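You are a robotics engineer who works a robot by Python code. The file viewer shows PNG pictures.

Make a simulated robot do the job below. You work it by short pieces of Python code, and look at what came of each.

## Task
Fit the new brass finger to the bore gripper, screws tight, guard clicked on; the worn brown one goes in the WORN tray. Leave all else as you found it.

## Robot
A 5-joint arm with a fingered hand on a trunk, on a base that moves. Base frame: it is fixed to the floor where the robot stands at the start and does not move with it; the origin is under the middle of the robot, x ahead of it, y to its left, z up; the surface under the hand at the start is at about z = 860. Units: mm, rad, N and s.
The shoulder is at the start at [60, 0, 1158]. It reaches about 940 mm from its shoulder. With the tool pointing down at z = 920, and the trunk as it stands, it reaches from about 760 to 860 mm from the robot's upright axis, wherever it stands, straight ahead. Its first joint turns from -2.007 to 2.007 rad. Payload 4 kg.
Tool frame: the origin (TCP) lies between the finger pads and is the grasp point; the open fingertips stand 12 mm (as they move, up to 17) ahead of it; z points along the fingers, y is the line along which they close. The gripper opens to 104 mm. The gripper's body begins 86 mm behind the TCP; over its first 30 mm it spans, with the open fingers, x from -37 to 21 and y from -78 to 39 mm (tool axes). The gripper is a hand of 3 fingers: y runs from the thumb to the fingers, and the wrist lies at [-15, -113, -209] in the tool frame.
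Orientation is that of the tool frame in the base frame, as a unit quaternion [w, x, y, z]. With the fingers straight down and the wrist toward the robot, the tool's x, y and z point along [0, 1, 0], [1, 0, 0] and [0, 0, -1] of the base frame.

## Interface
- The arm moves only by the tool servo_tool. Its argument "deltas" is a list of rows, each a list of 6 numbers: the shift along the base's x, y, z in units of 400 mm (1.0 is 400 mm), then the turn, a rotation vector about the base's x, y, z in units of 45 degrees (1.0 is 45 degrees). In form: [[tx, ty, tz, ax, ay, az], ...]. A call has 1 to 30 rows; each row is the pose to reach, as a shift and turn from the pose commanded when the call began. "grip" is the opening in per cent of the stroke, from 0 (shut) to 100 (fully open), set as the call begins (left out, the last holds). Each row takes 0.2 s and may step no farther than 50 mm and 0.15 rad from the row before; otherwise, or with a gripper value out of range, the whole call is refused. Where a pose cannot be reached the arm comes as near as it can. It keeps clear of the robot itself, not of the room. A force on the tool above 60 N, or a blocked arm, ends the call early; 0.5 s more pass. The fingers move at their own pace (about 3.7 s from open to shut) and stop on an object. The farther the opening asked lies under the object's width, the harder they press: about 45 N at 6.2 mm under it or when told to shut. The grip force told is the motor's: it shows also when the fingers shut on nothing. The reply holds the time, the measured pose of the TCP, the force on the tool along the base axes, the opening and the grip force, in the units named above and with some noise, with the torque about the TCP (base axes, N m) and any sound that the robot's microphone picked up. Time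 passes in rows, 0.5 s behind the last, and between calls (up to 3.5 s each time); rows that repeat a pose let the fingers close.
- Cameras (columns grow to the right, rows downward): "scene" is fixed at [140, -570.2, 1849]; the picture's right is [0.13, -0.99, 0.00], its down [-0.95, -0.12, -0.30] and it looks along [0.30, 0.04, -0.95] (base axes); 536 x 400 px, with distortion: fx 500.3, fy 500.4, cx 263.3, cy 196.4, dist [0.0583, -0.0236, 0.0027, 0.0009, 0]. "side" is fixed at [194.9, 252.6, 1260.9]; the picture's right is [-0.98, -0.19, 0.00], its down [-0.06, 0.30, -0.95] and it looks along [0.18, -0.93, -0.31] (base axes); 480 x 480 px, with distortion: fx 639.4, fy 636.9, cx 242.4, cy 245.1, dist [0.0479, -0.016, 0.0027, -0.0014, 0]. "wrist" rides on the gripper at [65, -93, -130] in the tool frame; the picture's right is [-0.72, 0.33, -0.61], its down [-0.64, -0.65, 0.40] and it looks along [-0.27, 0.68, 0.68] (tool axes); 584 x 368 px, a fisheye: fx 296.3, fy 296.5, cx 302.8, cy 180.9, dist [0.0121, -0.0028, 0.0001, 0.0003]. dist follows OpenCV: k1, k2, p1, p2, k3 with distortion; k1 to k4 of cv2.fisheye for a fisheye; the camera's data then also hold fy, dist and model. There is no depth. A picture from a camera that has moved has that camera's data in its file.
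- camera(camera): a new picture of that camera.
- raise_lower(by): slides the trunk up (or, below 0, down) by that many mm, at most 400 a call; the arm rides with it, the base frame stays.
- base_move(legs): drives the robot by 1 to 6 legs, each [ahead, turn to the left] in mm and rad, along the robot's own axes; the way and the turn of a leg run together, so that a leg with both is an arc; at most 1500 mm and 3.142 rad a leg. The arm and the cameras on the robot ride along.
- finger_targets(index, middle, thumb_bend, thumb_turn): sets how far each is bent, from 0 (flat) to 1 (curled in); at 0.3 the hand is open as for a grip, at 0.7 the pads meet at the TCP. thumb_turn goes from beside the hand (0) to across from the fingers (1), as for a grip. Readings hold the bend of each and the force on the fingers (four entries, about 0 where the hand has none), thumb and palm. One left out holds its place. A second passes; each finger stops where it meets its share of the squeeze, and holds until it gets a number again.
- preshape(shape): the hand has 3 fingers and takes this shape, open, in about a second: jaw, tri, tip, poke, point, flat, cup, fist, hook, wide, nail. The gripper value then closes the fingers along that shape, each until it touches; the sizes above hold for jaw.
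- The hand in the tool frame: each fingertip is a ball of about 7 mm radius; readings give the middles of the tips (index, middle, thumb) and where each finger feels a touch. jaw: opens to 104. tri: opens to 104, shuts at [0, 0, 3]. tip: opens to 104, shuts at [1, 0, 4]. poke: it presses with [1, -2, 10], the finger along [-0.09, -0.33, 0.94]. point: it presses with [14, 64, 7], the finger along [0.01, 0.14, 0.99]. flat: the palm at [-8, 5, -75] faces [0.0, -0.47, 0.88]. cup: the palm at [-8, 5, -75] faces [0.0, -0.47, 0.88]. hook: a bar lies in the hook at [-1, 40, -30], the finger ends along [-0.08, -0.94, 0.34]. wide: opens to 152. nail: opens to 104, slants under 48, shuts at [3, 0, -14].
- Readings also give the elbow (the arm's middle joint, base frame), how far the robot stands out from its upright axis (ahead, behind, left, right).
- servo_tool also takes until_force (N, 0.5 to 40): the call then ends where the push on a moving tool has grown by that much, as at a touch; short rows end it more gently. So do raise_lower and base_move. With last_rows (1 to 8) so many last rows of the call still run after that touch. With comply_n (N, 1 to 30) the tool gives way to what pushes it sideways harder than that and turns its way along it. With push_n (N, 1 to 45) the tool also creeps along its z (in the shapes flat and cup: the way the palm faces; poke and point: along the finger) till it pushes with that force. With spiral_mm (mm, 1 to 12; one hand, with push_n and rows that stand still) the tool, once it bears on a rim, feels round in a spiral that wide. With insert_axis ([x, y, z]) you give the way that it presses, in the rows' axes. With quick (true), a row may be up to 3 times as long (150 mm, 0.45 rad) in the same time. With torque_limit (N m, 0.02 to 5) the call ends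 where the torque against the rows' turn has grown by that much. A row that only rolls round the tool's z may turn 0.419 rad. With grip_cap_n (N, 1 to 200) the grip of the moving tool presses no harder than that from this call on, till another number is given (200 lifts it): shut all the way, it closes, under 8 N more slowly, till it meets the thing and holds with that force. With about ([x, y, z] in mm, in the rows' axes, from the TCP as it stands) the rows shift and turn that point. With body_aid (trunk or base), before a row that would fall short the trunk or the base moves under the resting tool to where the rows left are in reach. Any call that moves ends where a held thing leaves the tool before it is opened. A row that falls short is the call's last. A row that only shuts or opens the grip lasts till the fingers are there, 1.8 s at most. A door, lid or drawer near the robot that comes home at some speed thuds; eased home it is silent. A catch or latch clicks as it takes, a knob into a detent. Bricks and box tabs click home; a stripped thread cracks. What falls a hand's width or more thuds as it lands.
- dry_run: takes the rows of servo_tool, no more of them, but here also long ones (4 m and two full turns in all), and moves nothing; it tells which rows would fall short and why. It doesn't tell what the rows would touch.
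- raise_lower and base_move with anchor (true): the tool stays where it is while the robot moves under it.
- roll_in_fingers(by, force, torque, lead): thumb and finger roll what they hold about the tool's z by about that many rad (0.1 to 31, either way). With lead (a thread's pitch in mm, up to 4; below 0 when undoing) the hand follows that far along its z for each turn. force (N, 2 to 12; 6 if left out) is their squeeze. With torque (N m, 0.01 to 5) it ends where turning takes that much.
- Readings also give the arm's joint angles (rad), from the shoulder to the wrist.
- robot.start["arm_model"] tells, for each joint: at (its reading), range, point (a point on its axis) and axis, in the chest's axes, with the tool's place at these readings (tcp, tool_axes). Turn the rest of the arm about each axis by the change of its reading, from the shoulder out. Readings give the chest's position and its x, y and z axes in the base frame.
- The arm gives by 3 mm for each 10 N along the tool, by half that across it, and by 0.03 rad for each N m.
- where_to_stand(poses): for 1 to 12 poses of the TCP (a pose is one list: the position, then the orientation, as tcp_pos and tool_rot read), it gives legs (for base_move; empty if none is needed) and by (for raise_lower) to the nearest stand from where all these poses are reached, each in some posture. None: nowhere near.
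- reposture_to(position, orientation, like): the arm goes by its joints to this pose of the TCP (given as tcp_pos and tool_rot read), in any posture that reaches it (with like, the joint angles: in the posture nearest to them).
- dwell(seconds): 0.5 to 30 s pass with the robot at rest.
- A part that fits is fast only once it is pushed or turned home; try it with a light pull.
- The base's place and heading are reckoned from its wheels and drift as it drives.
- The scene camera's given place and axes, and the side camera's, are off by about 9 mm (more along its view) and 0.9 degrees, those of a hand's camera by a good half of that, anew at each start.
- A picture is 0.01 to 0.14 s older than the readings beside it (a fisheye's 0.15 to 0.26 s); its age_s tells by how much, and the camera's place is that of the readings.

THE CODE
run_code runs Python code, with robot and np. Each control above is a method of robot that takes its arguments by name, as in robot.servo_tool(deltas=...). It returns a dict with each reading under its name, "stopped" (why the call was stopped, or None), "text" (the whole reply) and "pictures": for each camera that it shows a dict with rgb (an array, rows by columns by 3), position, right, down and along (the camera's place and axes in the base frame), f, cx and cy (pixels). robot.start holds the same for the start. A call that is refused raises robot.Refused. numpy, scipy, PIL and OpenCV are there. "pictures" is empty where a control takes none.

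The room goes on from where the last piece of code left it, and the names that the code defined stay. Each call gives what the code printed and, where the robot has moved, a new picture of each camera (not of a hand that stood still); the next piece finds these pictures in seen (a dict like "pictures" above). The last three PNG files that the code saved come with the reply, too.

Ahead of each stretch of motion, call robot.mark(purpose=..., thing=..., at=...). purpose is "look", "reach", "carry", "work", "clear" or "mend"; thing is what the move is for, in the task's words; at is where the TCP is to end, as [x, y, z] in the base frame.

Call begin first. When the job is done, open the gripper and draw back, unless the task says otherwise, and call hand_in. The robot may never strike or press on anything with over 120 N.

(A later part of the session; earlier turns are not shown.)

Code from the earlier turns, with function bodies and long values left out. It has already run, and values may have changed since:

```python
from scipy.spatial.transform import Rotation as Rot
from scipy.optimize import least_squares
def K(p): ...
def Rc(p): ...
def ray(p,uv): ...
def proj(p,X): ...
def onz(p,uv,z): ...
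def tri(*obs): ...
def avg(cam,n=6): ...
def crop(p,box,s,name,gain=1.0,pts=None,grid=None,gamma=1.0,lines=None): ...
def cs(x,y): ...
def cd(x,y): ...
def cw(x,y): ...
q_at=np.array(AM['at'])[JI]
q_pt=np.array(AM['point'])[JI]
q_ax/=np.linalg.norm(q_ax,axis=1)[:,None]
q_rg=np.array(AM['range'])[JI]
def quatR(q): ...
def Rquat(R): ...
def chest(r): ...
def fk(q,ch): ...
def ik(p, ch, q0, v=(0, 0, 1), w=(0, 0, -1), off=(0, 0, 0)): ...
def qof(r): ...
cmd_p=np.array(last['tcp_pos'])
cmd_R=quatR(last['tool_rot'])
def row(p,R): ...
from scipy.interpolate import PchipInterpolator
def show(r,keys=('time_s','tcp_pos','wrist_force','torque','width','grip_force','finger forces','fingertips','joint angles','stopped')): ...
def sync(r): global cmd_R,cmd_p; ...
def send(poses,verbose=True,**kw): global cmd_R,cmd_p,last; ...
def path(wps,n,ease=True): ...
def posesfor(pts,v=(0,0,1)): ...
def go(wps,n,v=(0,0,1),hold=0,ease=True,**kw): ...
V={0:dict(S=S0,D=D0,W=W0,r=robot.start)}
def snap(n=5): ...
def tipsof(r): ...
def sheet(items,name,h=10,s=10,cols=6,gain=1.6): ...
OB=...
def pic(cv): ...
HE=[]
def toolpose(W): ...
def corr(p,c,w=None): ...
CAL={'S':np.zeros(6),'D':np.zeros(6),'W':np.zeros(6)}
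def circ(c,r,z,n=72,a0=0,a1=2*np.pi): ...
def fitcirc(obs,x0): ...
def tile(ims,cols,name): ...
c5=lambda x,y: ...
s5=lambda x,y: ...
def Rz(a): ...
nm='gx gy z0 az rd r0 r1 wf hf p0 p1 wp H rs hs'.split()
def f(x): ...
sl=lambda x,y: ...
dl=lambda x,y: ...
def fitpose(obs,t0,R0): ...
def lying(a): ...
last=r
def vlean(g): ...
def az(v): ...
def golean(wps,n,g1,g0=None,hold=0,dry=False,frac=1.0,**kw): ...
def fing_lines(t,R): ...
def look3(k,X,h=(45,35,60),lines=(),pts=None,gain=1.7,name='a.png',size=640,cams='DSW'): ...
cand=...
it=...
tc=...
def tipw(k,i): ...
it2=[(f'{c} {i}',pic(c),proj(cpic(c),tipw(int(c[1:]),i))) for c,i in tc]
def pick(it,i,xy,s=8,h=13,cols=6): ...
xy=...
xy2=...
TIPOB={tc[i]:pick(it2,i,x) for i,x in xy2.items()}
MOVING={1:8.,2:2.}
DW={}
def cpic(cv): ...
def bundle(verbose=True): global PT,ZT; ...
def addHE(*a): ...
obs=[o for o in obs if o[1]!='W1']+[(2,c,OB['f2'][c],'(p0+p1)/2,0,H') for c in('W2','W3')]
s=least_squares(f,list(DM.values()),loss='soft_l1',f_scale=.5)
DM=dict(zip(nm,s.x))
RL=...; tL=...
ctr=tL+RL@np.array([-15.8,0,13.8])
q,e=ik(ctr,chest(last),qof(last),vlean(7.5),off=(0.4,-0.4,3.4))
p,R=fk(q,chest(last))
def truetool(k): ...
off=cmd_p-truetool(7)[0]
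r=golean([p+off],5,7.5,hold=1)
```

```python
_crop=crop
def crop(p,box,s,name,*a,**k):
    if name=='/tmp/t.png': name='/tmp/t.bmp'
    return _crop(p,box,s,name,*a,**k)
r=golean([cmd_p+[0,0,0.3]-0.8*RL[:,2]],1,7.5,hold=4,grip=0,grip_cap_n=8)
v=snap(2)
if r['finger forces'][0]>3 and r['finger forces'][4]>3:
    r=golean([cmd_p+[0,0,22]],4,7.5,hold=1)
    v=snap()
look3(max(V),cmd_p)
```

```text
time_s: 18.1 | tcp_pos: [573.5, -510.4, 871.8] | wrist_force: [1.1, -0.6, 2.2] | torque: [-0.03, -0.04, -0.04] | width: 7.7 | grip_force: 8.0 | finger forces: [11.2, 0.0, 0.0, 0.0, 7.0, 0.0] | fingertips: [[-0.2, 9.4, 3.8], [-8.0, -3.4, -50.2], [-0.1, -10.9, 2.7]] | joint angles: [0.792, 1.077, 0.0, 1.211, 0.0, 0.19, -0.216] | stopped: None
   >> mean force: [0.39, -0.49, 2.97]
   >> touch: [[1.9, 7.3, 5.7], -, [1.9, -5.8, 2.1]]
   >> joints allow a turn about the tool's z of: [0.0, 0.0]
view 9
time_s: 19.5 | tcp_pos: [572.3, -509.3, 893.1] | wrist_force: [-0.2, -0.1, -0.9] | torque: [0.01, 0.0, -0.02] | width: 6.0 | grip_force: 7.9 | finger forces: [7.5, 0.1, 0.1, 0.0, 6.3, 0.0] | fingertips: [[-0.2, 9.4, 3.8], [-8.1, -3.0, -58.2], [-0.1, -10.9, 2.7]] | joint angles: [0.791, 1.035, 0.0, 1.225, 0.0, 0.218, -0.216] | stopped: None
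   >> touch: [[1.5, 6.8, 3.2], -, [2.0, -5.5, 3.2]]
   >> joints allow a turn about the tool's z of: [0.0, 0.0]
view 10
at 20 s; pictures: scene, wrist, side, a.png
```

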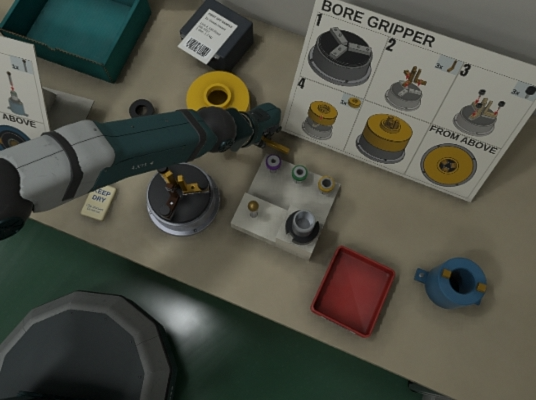

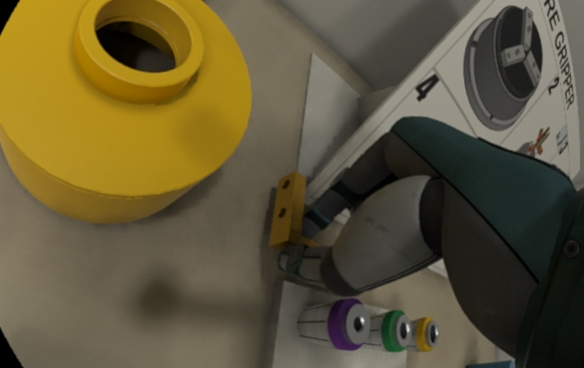

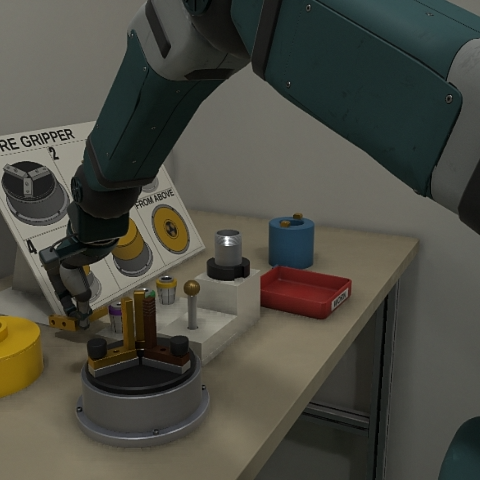

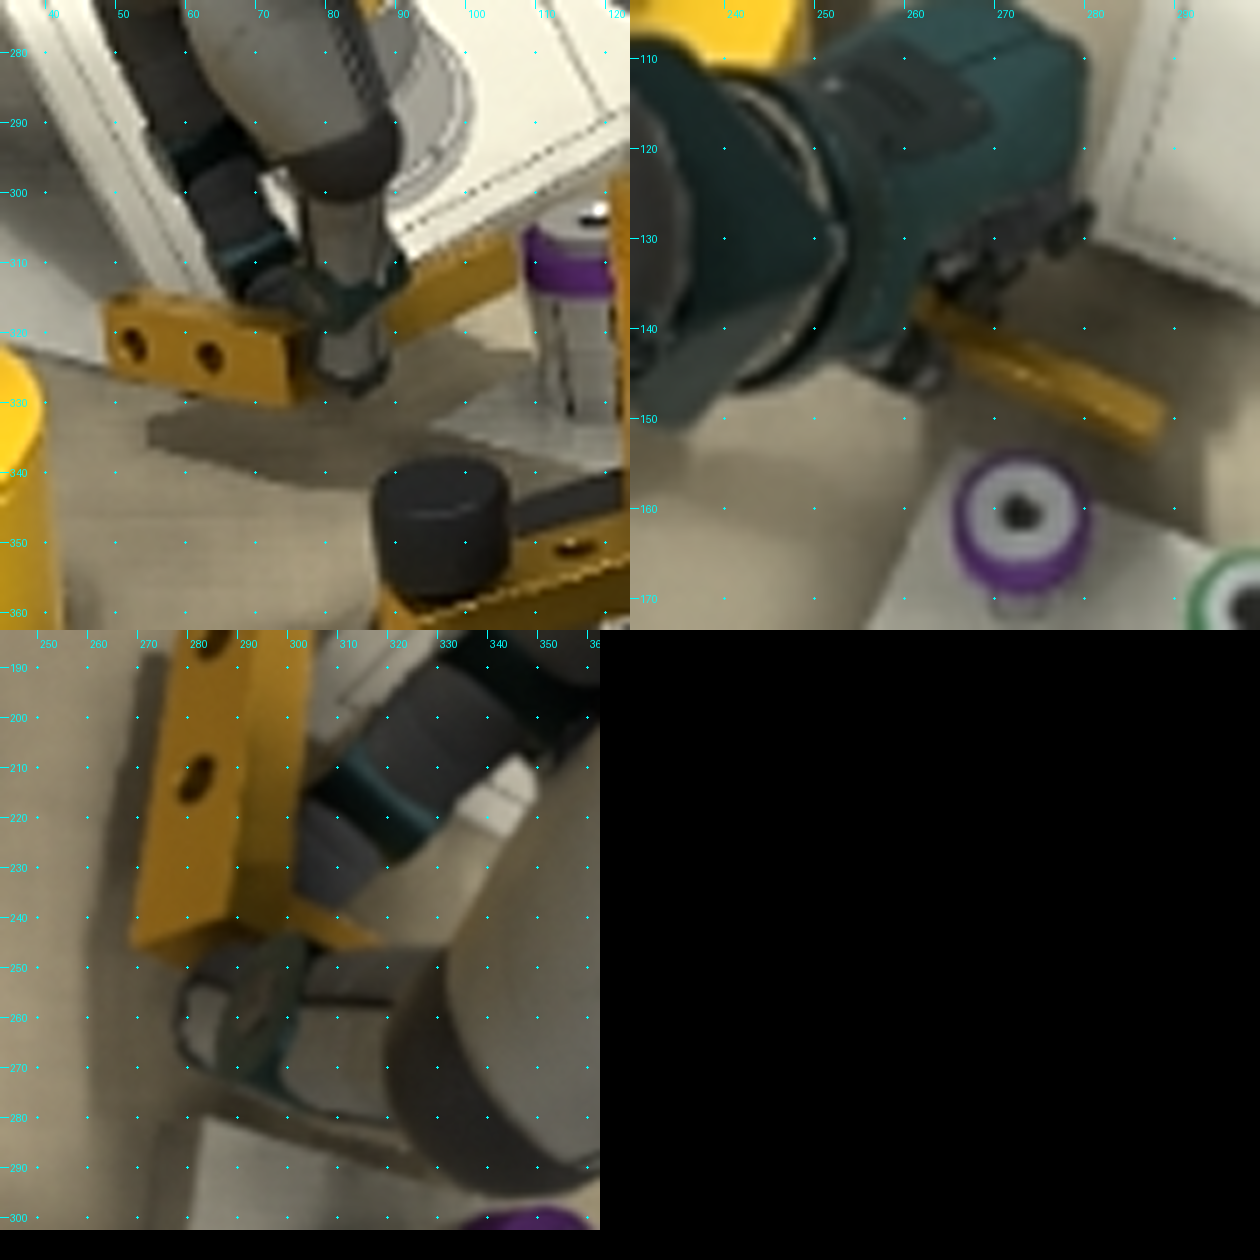

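```python
p=cpic('S0')
LC0=onz(p,(58.5,177.5),864); LC1=onz(p,(0,165),864); up=PT['cardTR']-PT['cardBR']
print('left card',LC0,LC1,proj(p,LC0+up),[onz(p,(34,44),z) for z in(1050,1100,1130)],onz(p,(94,100),862))
print('holder',tri((cpic('S5'),(304,220.5)),(cpic('D5'),(228.5,232.5))))
GU=fitcirc([('S6',[(203.2,95),(230.5,94.5),(217,82.8),(216.5,107.3)]),('W6',[(256.5,217),(305,222),(279,188),(283,249)])],[645,-398,926,29]);print(GU)
GU=GU[0][:2];G=np.array([DM['gx'],DM['gy']])
crop(pic('S0'),(0,20,120,200),6,'a.png',1.4,grid=10)
```

```text
left card [443.92 -92.31 864.  ] [455.5   33.89 864.  ] [29.37 48.53] [array([ 636.79,  -71.35, 1050.  ]), array([ 606.13, -101.74, 1100.  ]), array([ 587.73, -119.97, 1130.  ])] [ 631.38 -122.48  862.  ]
holder (array([ 379.66, -603.08, 1001.4 ]), [0.2, 0.2])
(array([ 647.19, -398.18,  921.35,   28.53]), array([-0.2,  0.1,  0.6, -0.4, -1.4, -1.5,  0.7,  2. ]))
at 20 s; pictures: a.png
```

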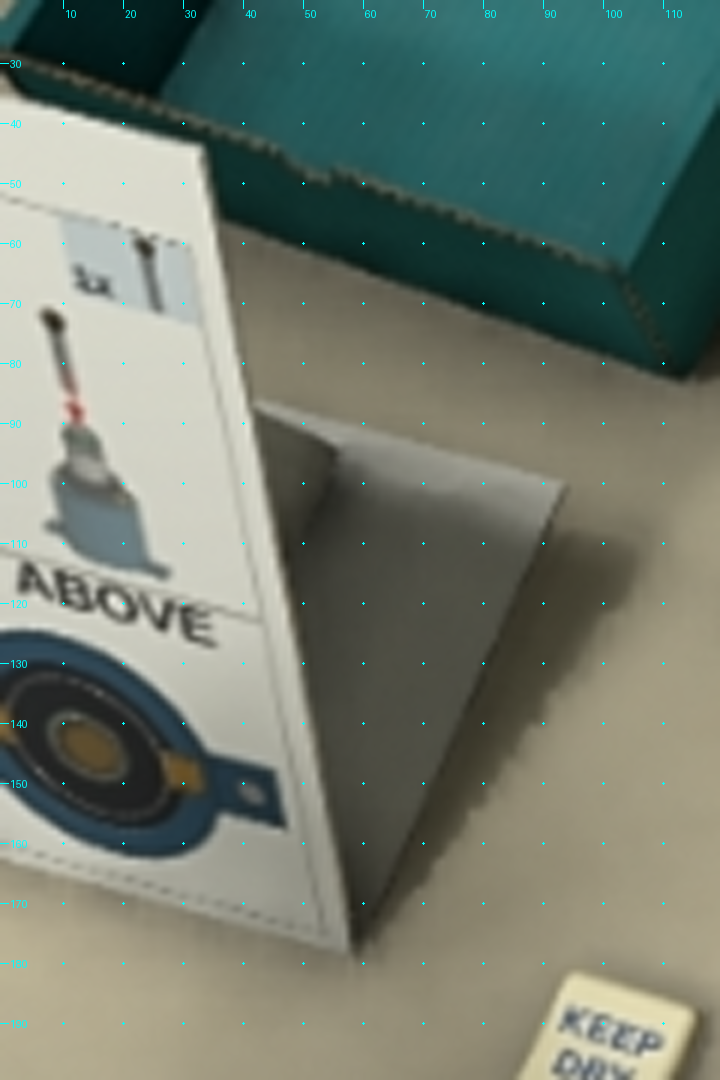

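```python
HAND={'itip':((1,10,4),8),'idip':((3,20,-10),10),'ipip':((7,35,-32),11),'ipp':((10,34,-50),10),'imcp':((12,30,-70),13),'mdip':((-10,3,-32),10),'mpip':((-11,28,-38),11),'mmcp':((-14,30,-72),14),
'ttip':((0,-11,3),9),'tip':((0,-19,-15),11),'tmcp':((0,-33,-45),13),'tb':((6,-38,-80),20),'palm':((-8,12,-88),25),'palm2':((-8,-20,-102),30),'palm3':((-12,-50,-125),38),'wr':((-15,-71,-153),45),'wj':((-15,-113,-209),55),'cam':((68,-101,-138),25)}
def d_cyl(X,c,r,z1):
    a=np.maximum(np.hypot(X[:,0]-c[0],X[:,1]-c[1])-r,0);b=np.maximum(X[:,2]-z1,0);return np.hypot(a,b)
def d_box(X,o,u,v,w=None):
    u=np.array(u,float);v=np.array(v,float);lu,lv=np.linalg.norm(u),np.linalg.norm(v);u/=lu;v=v-u*(u@v);v/=np.linalg.norm(v);n=np.cross(u,v)
    Y=X-o;a,b,c=Y@u,Y@v,Y@n
    if w: c=np.maximum(c*np.sign(n[2]),0)
    return np.sqrt((a-np.clip(a,0,lu))**2+(b-np.clip(b,0,lv))**2+c**2)
def jaw(i): 
    R=Rz(DM['az']+i*2*np.pi/3);return np.r_[G,DM['z0']]+R[:,0]*DM['rd'],R
def d_post(X,i):
    t,R=jaw(i);return d_box(X,t+R@[-19.6,-6,67],R[:,0]*8,R[:,1]*12,1)
OBST={'table':lambda X:d_box(X,np.array([100,-1010,860.3]),[.968*650,-.252*650,0],[.252*1800,.968*1800,0],1),
'body':lambda X:d_cyl(X,G,67,924),'post0':lambda X:d_post(X,0),'post1':lambda X:d_post(X,1),'post2':lambda X:d_post(X,2),
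'scr1':lambda X:d_cyl(X,jaw(1)[0]+jaw(1)[1][:,0]*21,9,958),'scr2':lambda X:d_cyl(X,jaw(2)[0]+jaw(2)[1][:,0]*21,9,958),
'guard':lambda X:np.minimum(d_cyl(X,GU,67,912),d_cyl(X,GU,29,926)),'ring':lambda X:d_cyl(X,PT['ring'],29,884),'box':lambda X:d_cyl(X,(780,-375),70,945),
'cardR':lambda X:d_box(X,PT['cardBL'],PT['cardBR']-PT['cardBL'],[143,-39,262]),'cardL':lambda X:d_box(X,LC0,[50,420,0],[145,-28,266]),
'purple':lambda X:d_cyl(X,PT['purple'],16,909),'green':lambda X:d_cyl(X,PT['green'],16,909),'ball':lambda X:d_cyl(X,PT['ball'],11,963),'holder':lambda X:np.minimum(d_cyl(X,(380,-603),21,1002),d_cyl(X,(380,-603),55,965)),
'stand':lambda X:d_box(X,np.array([385,-463,905.]),[85,-25,0],[-50,-170,0],1),'tray':lambda X:d_box(X,np.array([241,-639,888.]),[127,-47,0],[-38,-107,0],1)}
def elbow(q,ch):
    p=q_pt[2].copy()
    for i in(1,0): p=q_pt[i]+Rot.from_rotvec(q_ax[i]*(q[i]-q_at[i])).as_matrix()@(p-q_pt[i])
    return ch[0]+ch[1]@p
def clear(ps,qs=None,extra={},ch=None,lim=30,skip=()):
    Hd={**HAND,**extra};best={}
    for j,(p,R) in enumerate(ps):
        N=list(Hd);X=p+np.array([Hd[n][0] for n in N])@R.T;rad=np.array([Hd[n][1] for n in N],float)
        if qs is not None:
            e=elbow(qs[j],ch or chest(last));w=X[N.index('wj')]
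            X=np.r_[X,[w+(e-w)*t for t in(.15,.3,.5,.75,1)]];rad=np.r_[rad,[60]*5];N+=['fore']*5
        for o,fn in OBST.items():
            if o in skip: continue
            d=fn(X)-rad;i=d.argmin()
            if d[i]<best.get(o,(1e9,))[0]: best[o]=(round(float(d[i]),1),N[i],j)
    print({o:b for o,b in best.items() if b[0]<lim})
def pitch(q): return q[1]+q[2]+q[3]
def ik_pr(p,pit,rol,ch,q0,off=(0,0,0)):
    mk=lambda x:np.array([x[0],x[1],x[2],pit-x[1]-x[2],rol])
    def f(x): P_,R_=fk(mk(x),ch);return P_+R_@np.array(off)-p
    s=least_squares(f,q0[:3]);q=mk(s.x);assert np.linalg.norm(s.fun)<.3 and (q>=q_rg[:,0]).all() and (q<=q_rg[:,1]).all(),(p,q);return q
def qcmd():
    ch=chest(last)
    def f(q): P_,R_=fk(q,ch);return np.r_[P_-cmd_p,300*Rot.from_matrix(R_@cmd_R.T).as_rotvec()]
    return least_squares(f,qof(last)).x
def plan(wps,n,q1,t0=0,t1=1,e=0.4):
    ch=chest(last);q=q0=qcmd();ps=[];qs=[]
    for i,p in enumerate(path(wps,n)):
        t=np.clip(((i+1)/n-t0)/(t1-t0),0,1);t=(1-e)*t+e*(.5-.5*np.cos(np.pi*t))
        q=ik_pr(p,pitch(q0)+(pitch(q1)-pitch(q0))*t,q0[4]+(q1[4]-q0[4])*t,ch,q);qs.append(q);ps.append(fk(q,ch))
    A=[(cmd_p,cmd_R)]+ps
    print('max step',max(np.linalg.norm(a[0]-b[0]) for a,b in zip(A,A[1:])).round(1),max(Rot.from_matrix(a[1]@b[1].T).magnitude() for a,b in zip(A,A[1:])))
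    return ps,qs
p8,R8=truetool(9);Rin=R8.T@RL;tin=R8.T@(tL-p8)
PART=lambda tin,Rin:{'toe':(tin+Rin@[24,0,5],9),'heel':(tin+Rin@[-15,0,5],9),'top':(tin+Rin@[-16,0,62],7)}
ch=chest(last)
q1,e=ik(np.array([522,-258,880.]),ch,np.array([.5,1,.9,1.8,2.9]),vlean(7.5));print(q1,e)
p1,R1=fk(q1,ch);print({k:(p1+R1@v[0]).round() for k,v in PART(tin,Rin).items()},az((R1@Rin)[:,0]))
ps,qs=plan([(566,-498,935),(545,-430,962),(535,-345,962),(525,-275,935),(522,-258,884)],29,q1,e=0.4)
clear(ps,qs,PART(tin,Rin),lim=60)
print(robot.dry_run(deltas=[row(*x) for x in ps])['text'])
```

```text
[0.49 1.17 1.   1.63 2.93] 3.3369204876922844e-13
{'toe': array([ 485., -265.,  876.]), 'heel': array([ 524., -264.,  876.]), 'top': array([ 523., -207.,  874.])} -178.61784402470644
max step 16.8 0.1296314526368564
{'table': (10.9, 'top', 28), 'body': (11.4, 'top', 13), 'post0': (41.5, 'mmcp', 18), 'post1': (27.5, 'mmcp', 17), 'post2': (18.2, 'mmcp', 18), 'scr1': (40.9, 'top', 12), 'scr2': (6.9, 'ipp', 20), 'guard': (38.8, 'toe', 13), 'ring': (40.7, 'tip', 28), 'cardR': (21.0, 'toe', 0), 'purple': (-5.7, 'top', 4), 'green': (32.6, 'top', 2), 'stand': (42.4, 'top', 8)}
every row is in reach
fingertips at the last pose, as now bent (base frame): [[513.0, -256.0, 879.0], [525.0, -259.0, 942.0], [533.0, -261.0, 880.0]]
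at 20 s; pictures: scene, wrist, side
```

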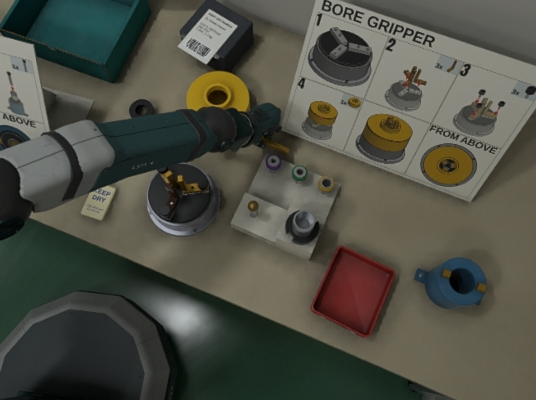

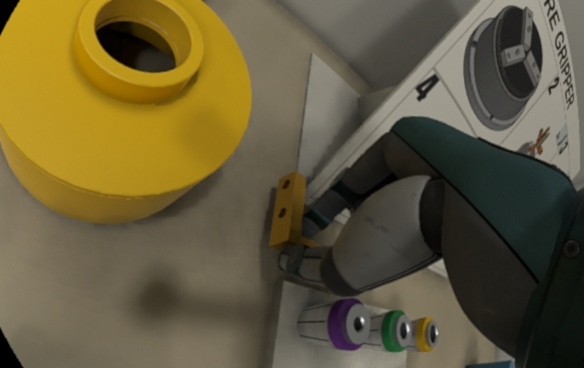

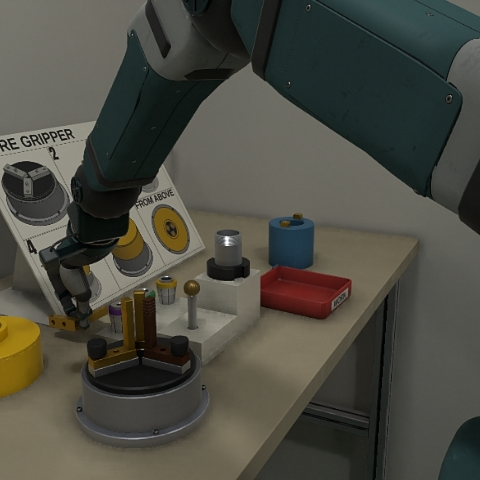

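```python
def tpath(tw,n):
    T=[-1e-3,0]+[t for t,_ in tw]+[1+1e-3];W=np.array([cmd_p,cmd_p]+[w for _,w in tw]+[tw[-1][1]],float)
    return PchipInterpolator(T,W)(np.arange(1,n+1)/n)
def plan(wps,n,q1,t0=0,t1=1,e=0.4,tp=None):
    ch=chest(last);q=q0=qcmd();ps=[];qs=[]
    E=lambda i,t0,t1:(lambda t:(1-e)*t+e*(.5-.5*np.cos(np.pi*t)))(np.clip(((i+1)/n-t0)/(t1-t0),0,1))
    for i,p in enumerate(tpath(wps,n) if len(wps[0])==2 else path(wps,n)):
        q=ik_pr(p,pitch(q0)+(pitch(q1)-pitch(q0))*E(i,*(tp or (t0,t1))),q0[4]+(q1[4]-q0[4])*E(i,t0,t1),ch,q);qs.append(q);ps.append(fk(q,ch))
    A=[(cmd_p,cmd_R)]+ps
    print('max step',max(np.linalg.norm(a[0]-b[0]) for a,b in zip(A,A[1:])).round(1),round(max(Rot.from_matrix(a[1]@b[1].T).magnitude() for a,b in zip(A,A[1:])),3))
    return ps,qs
ps,qs=plan([(.16,(572,-497,945)),(.4,(570,-420,975)),(.62,(560,-330,965)),(.83,(530,-268,925)),(1,(522,-258,884))],30,q1,t0=.02,t1=.97,e=0.4)
clear(ps,qs,PART(tin,Rin),lim=60)
```

```text
max step 14.7 0.133
{'table': (10.9, 'top', 29), 'body': (24.8, 'toe', 22), 'post1': (54.6, 'mmcp', 18), 'post2': (43.4, 'mmcp', 19), 'scr2': (18.8, 'ipp', 22), 'guard': (30.8, 'toe', 15), 'ring': (40.7, 'tip', 29), 'cardR': (22.1, 'toe', 0), 'purple': (8.8, 'top', 2), 'green': (35.8, 'top', 1)}
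at 20 s; pictures: none, as the robot has not moved
```

```python
ps,qs=plan([(.15,(573,-497,947)),(.4,(570,-420,977)),(.62,(562,-328,968)),(.83,(531,-266,927)),(1,(522,-258,883))],30,q1,t0=.05,t1=.98,e=0.45)
clear(ps,qs,PART(tin,Rin))
robot.mark(purpose='mend',thing='new brass finger',at=[522,-258,873])
r=send(ps)
v=snap();print(truetool(max(V))[0],cmd_p,qs[-1])
p,R=truetool(max(V))
look3(max(V),cmd_p,h=(55,35,70),pts=np.concatenate(fing_lines(p+R@tin,R@Rin)))
```

```text
max step 16.4 0.138
{'table': (9.9, 'top', 29), 'body': (27.9, 'toe', 22), 'scr2': (21.5, 'ipp', 22), 'cardR': (23.1, 'toe', 0), 'purple': (14.9, 'top', 2)}
time_s: 25.8 | tcp_pos: [522.0, -256.6, 883.0] | wrist_force: [0.9, 0.4, -0.9] | torque: [0.04, 0.02, 0.02] | width: 5.4 | grip_force: 8.1 | finger forces: [8.0, 0.0, 0.1, 0.1, 6.6, 0.0] | fingertips: [[-0.2, 9.4, 3.8], [-8.0, -2.5, -59.1], [1.6, -11.1, 2.8]] | joint angles: [0.494, 1.169, 0.0, 0.99, 0.0, 1.644, 2.923] | stopped: None
   >> touch: [[0.9, 5.4, 2.8], -, [2.0, -4.6, 3.2]]
   >> joints allow a turn about the tool's z of: [0.0, 0.0]
view 11
[ 522.93 -261.03  882.57] [ 522. -258.  883.] [0.49 1.16 1.   1.64 2.93]
at 26 s; pictures: scene, wrist, side, a.png
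```

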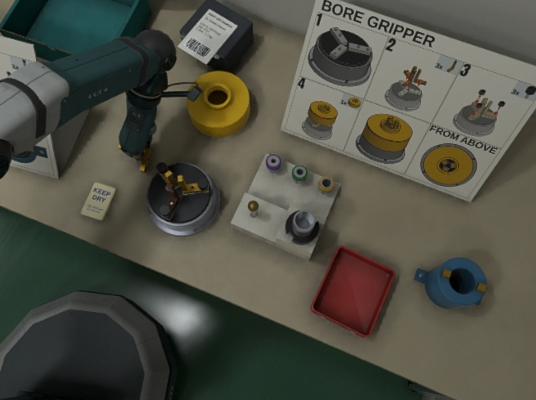

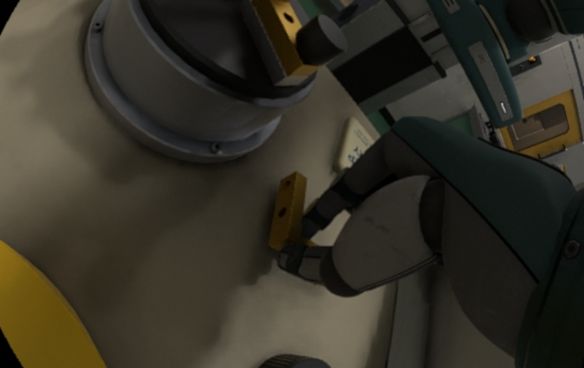

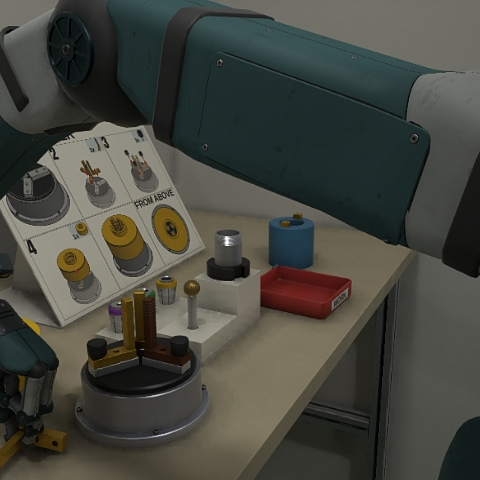

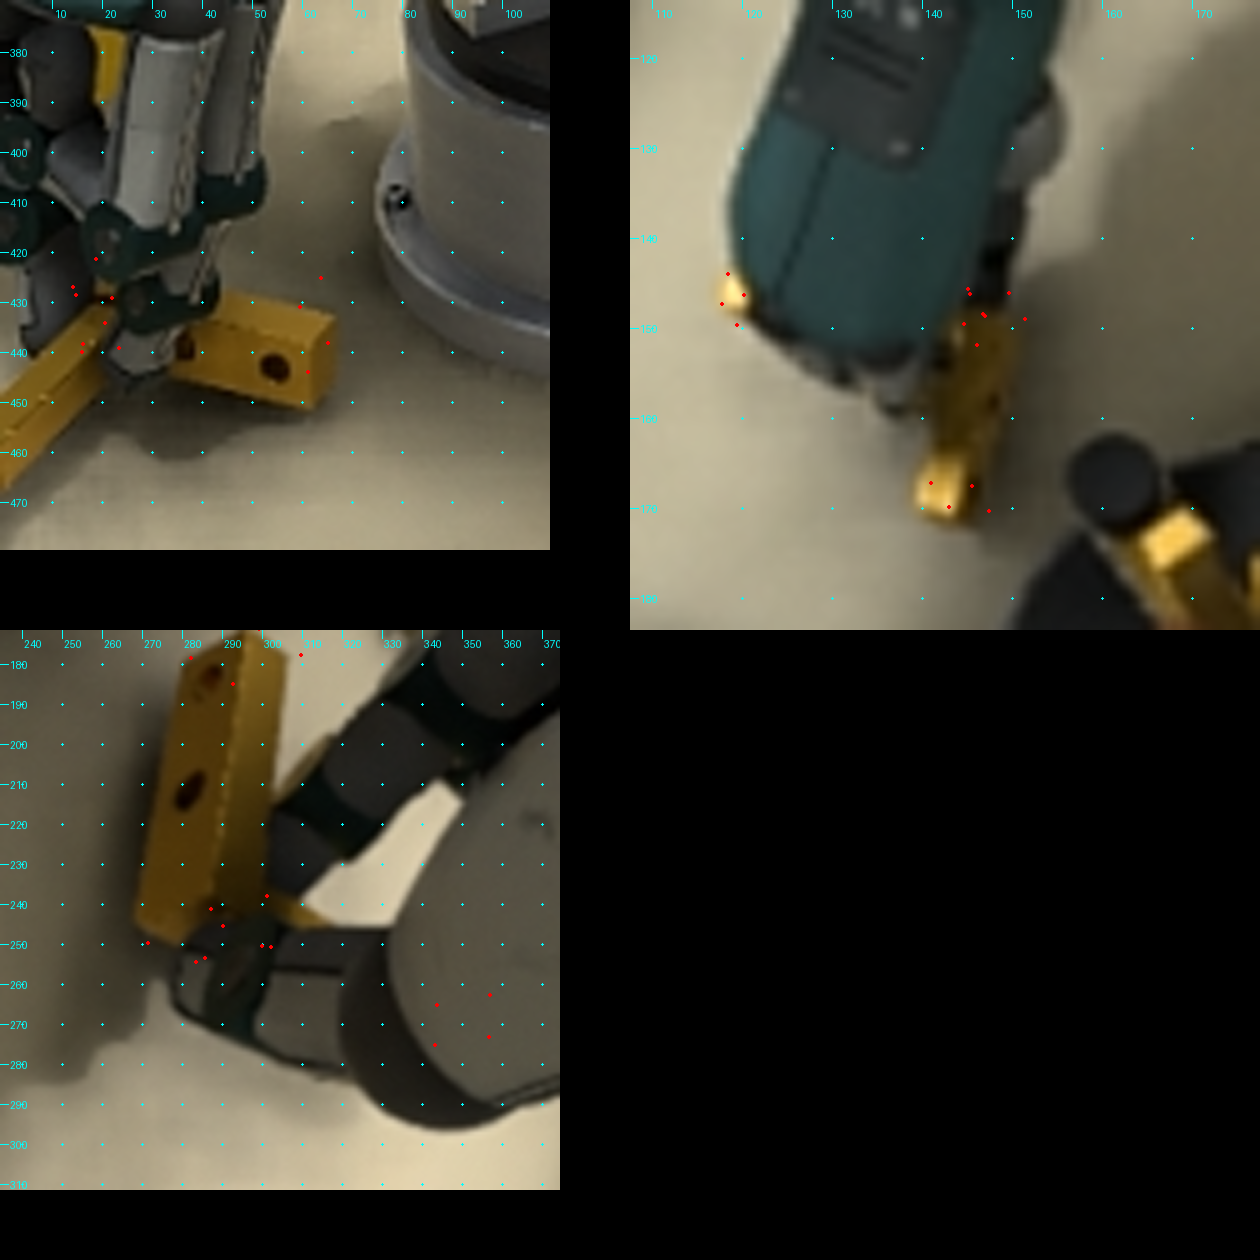

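```python
r=golean([cmd_p+[0,0,-13]],6,7.5,until_force=1.5)
r=golean([cmd_p+[0,0,0.4]],1,7.5,hold=2,grip=18)
v=snap();print(truetool(max(V))[0],cmd_p)
look3(max(V),cmd_p,h=(55,35,70),pts=tipsof(r))
```

```text
time_s: 27.5 | tcp_pos: [521.7, -257.4, 873.8] | wrist_force: [0.4, 0.2, -1.5] | torque: [0.01, 0.01, -0.02] | width: 7.1 | grip_force: 8.6 | finger forces: [8.6, 0.0, 0.0, 0.1, 7.0, 0.0] | fingertips: [[-0.2, 9.4, 3.8], [-8.0, -2.5, -59.1], [1.6, -11.1, 2.8]] | joint angles: [0.496, 1.185, 0.0, 0.983, 0.0, 1.632, 2.92] | stopped: stopped in row 6: the force on the tool changed by as much as was asked; the commanded pose now lies on the row's line, as far along as the tool got
   >> touch: [[1.8, 5.7, 2.4], -, [1.8, -5.7, 2.7]]
   >> joints allow a turn about the tool's z of: [0.0, 0.0]
   >> stopped in row 6: the force on the tool changed by as much as was asked; the commanded pose now lies on the row's line, as far along as the tool got
time_s: 28.4 | tcp_pos: [521.8, -257.7, 873.5] | wrist_force: [-0.3, -0.4, -0.2] | torque: [0.01, -0.02, 0.02] | width: 16.8 | grip_force: 0.1 | finger forces: [0.1, 0.0, 0.0, 0.0, 0.0, 0.1] | fingertips: [[1.0, 13.5, 4.0], [-8.0, -2.5, -59.1], [1.3, -16.8, 2.7]] | joint angles: [0.496, 1.185, 0.0, 0.984, 0.0, 1.627, 2.927] | stopped: None
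   >> mean force: [-0.14, 0.27, -0.08]
   >> joints allow a turn about the tool's z of: [0.0, 0.0]
view 12
[ 522.87 -262.09  873.66] [ 521.7 -257.4  874.2]
at 28 s; pictures: scene, wrist, side, a.png
```

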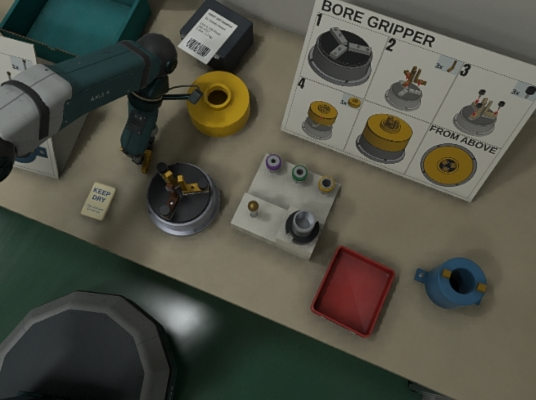

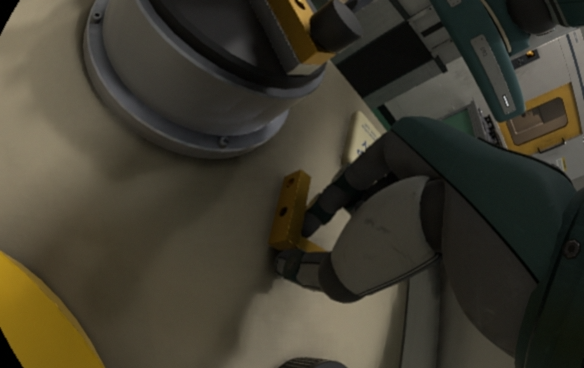

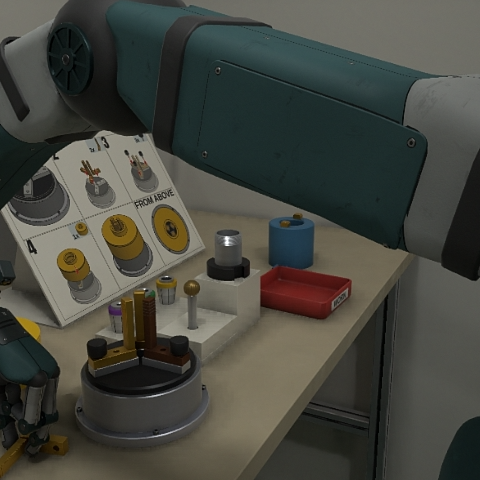

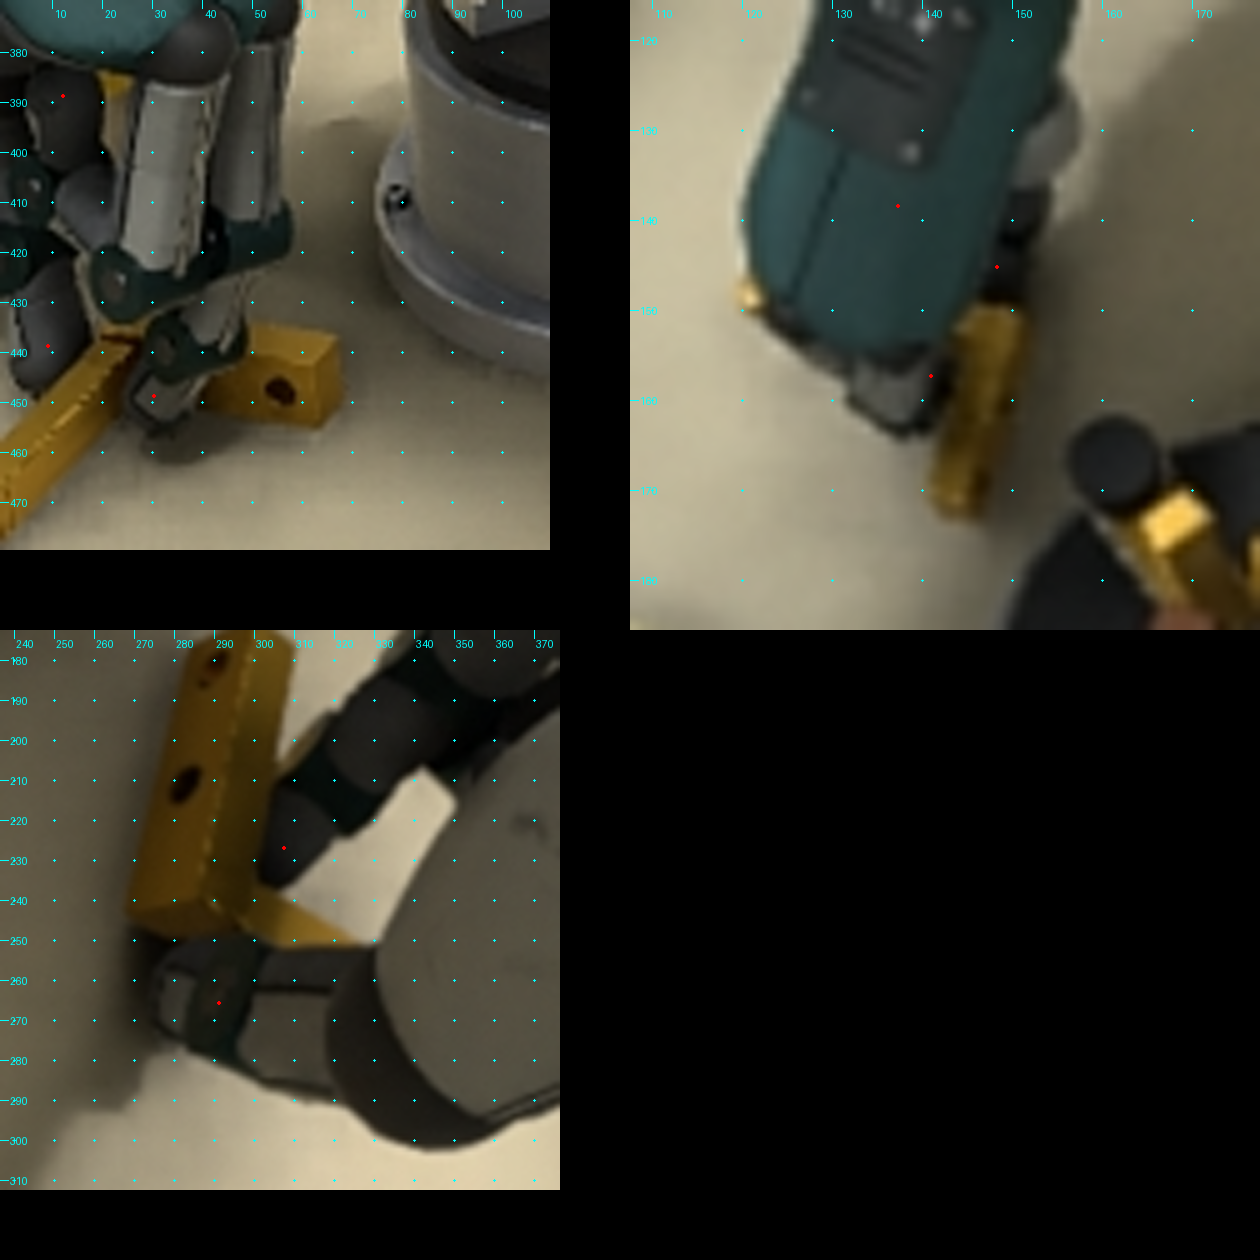

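```python
A=[];b=[]
for k in V:
    r_=V[k]['r'];A.append(np.c_[quatR(r_['tool_rot']),np.eye(3)]);b.append(V[k]['W']['position']-r_['tcp_pos'])
A=np.concatenate(A);b=np.concatenate(b);x=np.linalg.lstsq(np.r_[A,np.c_[np.eye(3),np.zeros((3,3))]],np.r_[b,65,-93,-130],rcond=None)[0];print(x,(b-A@x).reshape(-1,3).T)
SC=jaw(0)[0]+jaw(0)[1][:,0]*DM['rs'];print(SC)
ch=chest(last);hov=np.array([SC[0]-12,SC[1]+3,1022])
q1,e=ik(hov,ch,np.array([.8,.3,2.1,.1,0]),vlean(0));print(q1)
ps,qs=plan([(.12,cmd_p+[0,0,35]),(.35,(490,-260,985)),(.65,(420,-290,1028)),(1,hov)],29,q1,t0=.05,t1=1,e=0.35)
clear(ps,qs,lim=50)
```

```text
[  65.13  -93.27 -130.2     0.29   -2.05   -1.8 ] [[-0.61  1.04  1.85 -1.35  0.35 -0.6  -0.9  -0.82 -1.32  0.95  1.29  0.1   0.  ]
 [-0.52 -0.61 -0.16  1.    0.94 -1.06 -1.16 -0.48  1.12  0.71  0.39  0.1  -0.26]
 [ 0.29 -0.45 -0.4  -0.78  1.5  -0.87 -0.87  0.82  1.22  0.04 -0.2  -0.34  0.03]]
[ 379.4  -345.76  931.57]
[0.87 0.17 2.3  0.03 0.  ]
max step 13.8 0.121
{'table': (6.6, 'itip', 0), 'body': (33.6, 'ipip', 3), 'post0': (26.4, 'idip', 22), 'post1': (40.8, 'ipip', 19), 'post2': (23.7, 'ipip', 14), 'scr2': (29.7, 'ipip', 7), 'ring': (39.6, 'tip', 0)}
at 28 s; pictures: none, as the robot has not moved
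```

```python
robot.mark(purpose='reach',thing='screw of the worn finger',at=[379.4,-345.8,953])
r=send(ps+[ps[-1]],grip=27)
v=snap()
r=robot.base_move(legs=[[100,0]],anchor=True);last=r;show(r);print(r['robot x, y, heading'],r['chest position'],r['chest axes'],r['tool_rot']);sync(r)
v=snap()
```

```text
time_s: 34.6 | tcp_pos: [367.3, -342.9, 1021.4] | wrist_force: [-0.2, -0.2, -0.7] | torque: [0.0, -0.02, 0.0] | width: 29.9 | grip_force: 0.1 | finger forces: [0.0, 0.1, 0.0, 0.1, 0.0, 0.0] | fingertips: [[0.0, 20.8, 4.1], [-9.5, -3.8, -47.1], [0.1, -22.0, 3.0]] | joint angles: [0.874, 0.183, 0.0, 2.29, 0.0, 0.024, 0.0] | stopped: None
   >> joints allow a turn about the tool's z of: [0.0, 0.0]
view 13
time_s: 35.5 | tcp_pos: [369.8, -342.2, 1021.0] | wrist_force: [0.0, 0.2, 0.3] | torque: [0.02, 0.04, 0.01] | width: 29.9 | grip_force: 0.1 | finger forces: [0.0, 0.0, 0.1, 0.1, 0.0, 0.0] | fingertips: [[0.0, 20.8, 4.1], [-9.5, -3.8, -47.1], [0.1, -22.0, 3.0]] | joint angles: [0.888, 0.166, 0.0, 2.313, 0.0, 0.019, -0.014] | stopped: None
   >> cut short: leg 1
[9.6, 3.7, -0.002] [13.6, -0.3, 1158.6] [[1.0, 0.0003, -0.0005], [-0.0003, 1.0, 0.0], [0.0005, 0.0, 1.0]] [-0.001, 0.941, 0.339, -0.005]
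view 14
at 35 s; pictures: scene, wrist, side
```

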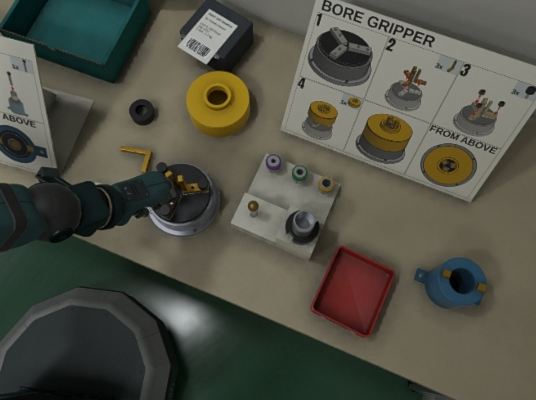

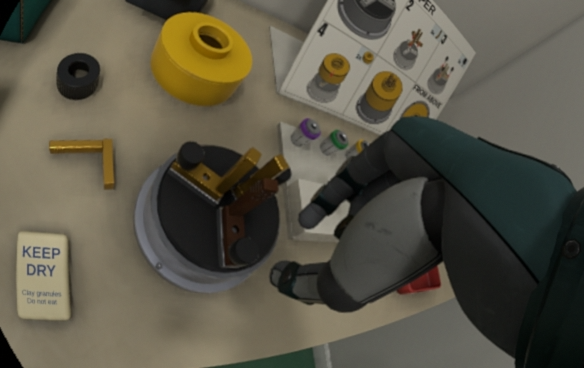

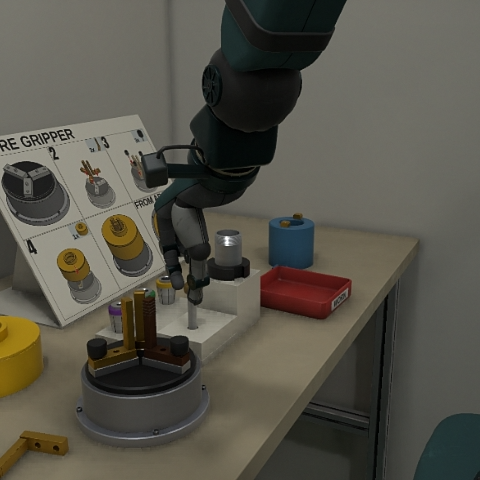

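```python
print(tipsof(last))
r=robot.base_move(legs=[[88,0]]);last=r;show(r);print(r['robot x, y, heading'],r['chest position'],r['chest axes'],r['tool_rot']);sync(r)
v=snap()
```

```text
[[ 383.02 -358.23 1016.79]
 [ 360.53 -345.26 1068.2 ]
 [ 355.82 -325.2  1018.12]]
time_s: 36.8 | tcp_pos: [457.8, -342.9, 1020.3] | wrist_force: [-0.1, -0.3, -0.7] | torque: [0.0, 0.02, 0.03] | width: 29.9 | grip_force: 0.0 | finger forces: [0.0, 0.0, 0.0, 0.0, 0.0, 0.0] | fingertips: [[0.0, 20.8, 4.1], [-9.5, -3.8, -47.1], [0.1, -22.0, 3.0]] | joint angles: [0.888, 0.168, 0.0, 2.313, 0.0, 0.021, -0.014] | stopped: None
[101.2, -0.7, -0.002] [100.9, 0.3, 1158.3] [[1.0, 0.0001, -0.001], [-0.0001, 1.0, 0.0], [0.001, 0.0, 1.0]] [-0.002, 0.941, 0.339, -0.006]
view 15
at 37 s; pictures: scene, wrist, side
```

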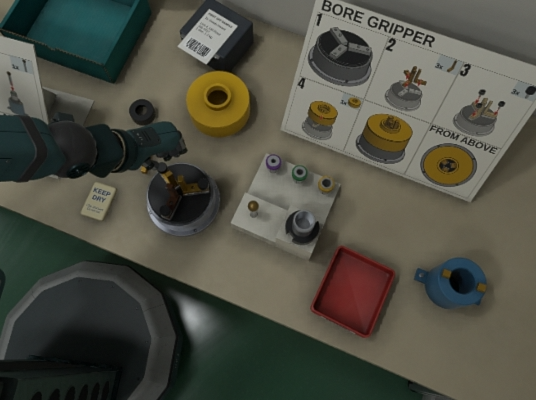

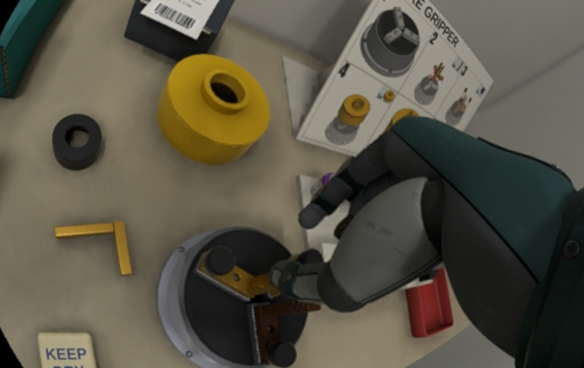

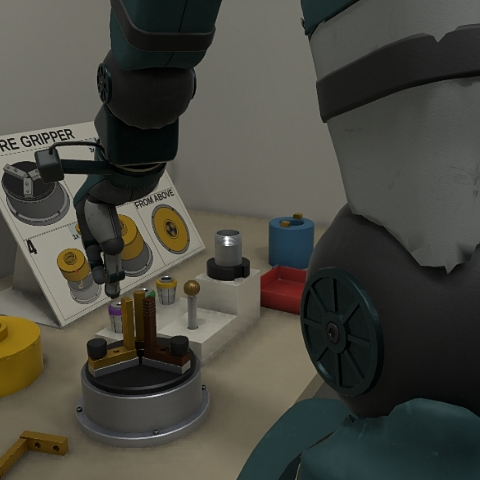

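```python
r=robot.raise_lower(by=100,anchor=True);last=r;show(r);print(r['robot x, y, heading'],r['chest position'],r['chest axes'],r['tool_rot']);sync(r)
v=snap()
HEt=np.array([65.13,-93.27,-130.2]);HEc=np.array([0.29,-2.05,-1.8])
HEM=Rot.from_matrix(np.array([Rc(V[k]['W'])@quatR(V[k]['r']['tool_rot']) for k in V])).mean().as_matrix()
def toolpose(W):
    R=Rot.from_matrix(Rc(W).T@HEM).as_matrix(); return W['position']-HEc-R@HEt,R
BASE=np.zeros(6) # offset of the robot after the drive (about the gripper's axis)
def viewT(k):
    c=toolpose(V[k]['W'])[0];d=DW.get(k,np.zeros(6));Rw=Rot.from_rotvec(d[3:]/1000).as_matrix();tw=c-Rw@c+d[:3]
    if k>=15:
        Rb=Rot.from_rotvec(BASE[3:]/1000).as_matrix();c=np.array([400,-350,950.]);tw=Rb@tw+c-Rb@c+BASE[:3];Rw=Rb@Rw
    return Rw,tw
def truetool(k):
    p,R=toolpose(V[k]['W']);Rw,tw=viewT(k);return Rw@p+tw,Rw@R
def cpic(cv):
    p=pic(cv)
    if cv[0]=='W':
        Rw,tw=viewT(int(cv[1:]));return corr(p,CAL['W'],(Rw,tw-Rw@HEc))
    return corr(p,CAL[cv[0]])
for k in V: print(k,np.array(V[k]['r']['tcp_pos'])-toolpose(V[k]['W'])[0],1000*Rot.from_matrix(quatR(V[k]['r']['tool_rot'])@toolpose(V[k]['W'])[1].T).as_rotvec())
CAL['W'][:3]+=Rc(pic('W2'))@HEc
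for i in range(3): PT['dh%d'%i]=jaw(i)[0]+[0,0,DM['hf']]
PT['bolt3']=np.r_[2*G-PT['bolt1'][:2],PT['bolt1'][2]]
cand=[(n,'W13') for n in('ring','bolt1','dh0','dh2','purple','green','cardBL','cardTR','f1','f2','fw','stc')]+[(n,'W16') for n in('ring','bolt1','bolt2','dh0','dh2','label','cardBL','cardTR','stc')]+[(n,'W12') for n in('bolt2','bolt3','dh2')]+[('bolt3','S5'),('dh0','S5'),('dh0','D5'),('dh2','D5')]
it=[(n+' '+c,pic(c),proj(cpic(c),PT[n])) for n,c in cand]
sheet(it,'a.png',h=13,s=8,gain=2)
```

```text
time_s: 39.3 | tcp_pos: [457.4, -342.9, 1019.7] | wrist_force: [0.9, 0.2, 0.1] | torque: [0.01, -0.02, -0.01] | width: 29.9 | grip_force: 0.1 | finger forces: [0.0, 0.0, 0.0, 0.0, 0.0, 0.1] | fingertips: [[0.0, 20.8, 4.1], [-9.5, -3.8, -47.1], [0.1, -22.0, 3.0]] | joint angles: [0.888, 0.185, 0.0, 2.318, 0.0, -0.003, -0.014] | stopped: None
   >> out of reach, approached as far as the arm can: row 1
[101.1, -0.7, -0.002] [99.6, -0.1, 1164.9] [[1.0, 0.0, 0.0], [0.0, 1.0, 0.0], [0.0, 0.0, 1.0]] [-0.001, 0.941, 0.339, -0.005]
view 16
0 [ 0.44  0.42 -0.16] [-1.33 -0.57 -2.12]
1 [-1.06  0.62  0.44] [ 0.02  0.06 -0.07]
2 [-1.51  0.22  0.41] [ 0.33 -2.49  0.19]
3 [ 1.91 -1.06  0.92] [-0.75 -3.16  1.35]
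4 [-0.05 -0.95 -1.44] [-0.32 -1.42  1.08]
5 [0.67 1.09 0.88] [ 0.26 -0.87 -0.33]
6 [0.98 1.22 0.86] [ 0.4  -0.67 -0.06]
7 [ 0.84  0.45 -0.77] [-0.35  0.    0.27]
8 [ 1.24 -1.07 -1.27] [ 0.33  0.54 -0.06]
9 [-0.93 -0.92  0.18] [-1.71 -0.54 -0.31]
10 [-1.02 -0.34  0.23] [-0.23 -0.17  2.15]
11 [0.25 0.16 0.38] [ 1.83 -2.4  -0.56]
12 [ 0.09  0.12 -0.2 ] [-1.29 -0.51 -0.27]
13 [-0.23 -0.76  1.32] [-0.64  1.1  -0.8 ]
14 [ 0.96 -0.13  1.08] [ 1.13  0.63 -0.41]
15 [0.99 0.41 0.83] [1.84 3.69 0.42]
16 [ 0.96 -0.47  0.41] [ 0.83  1.15 -0.67]
at 39 s; pictures: scene, wrist, side, a.png
```

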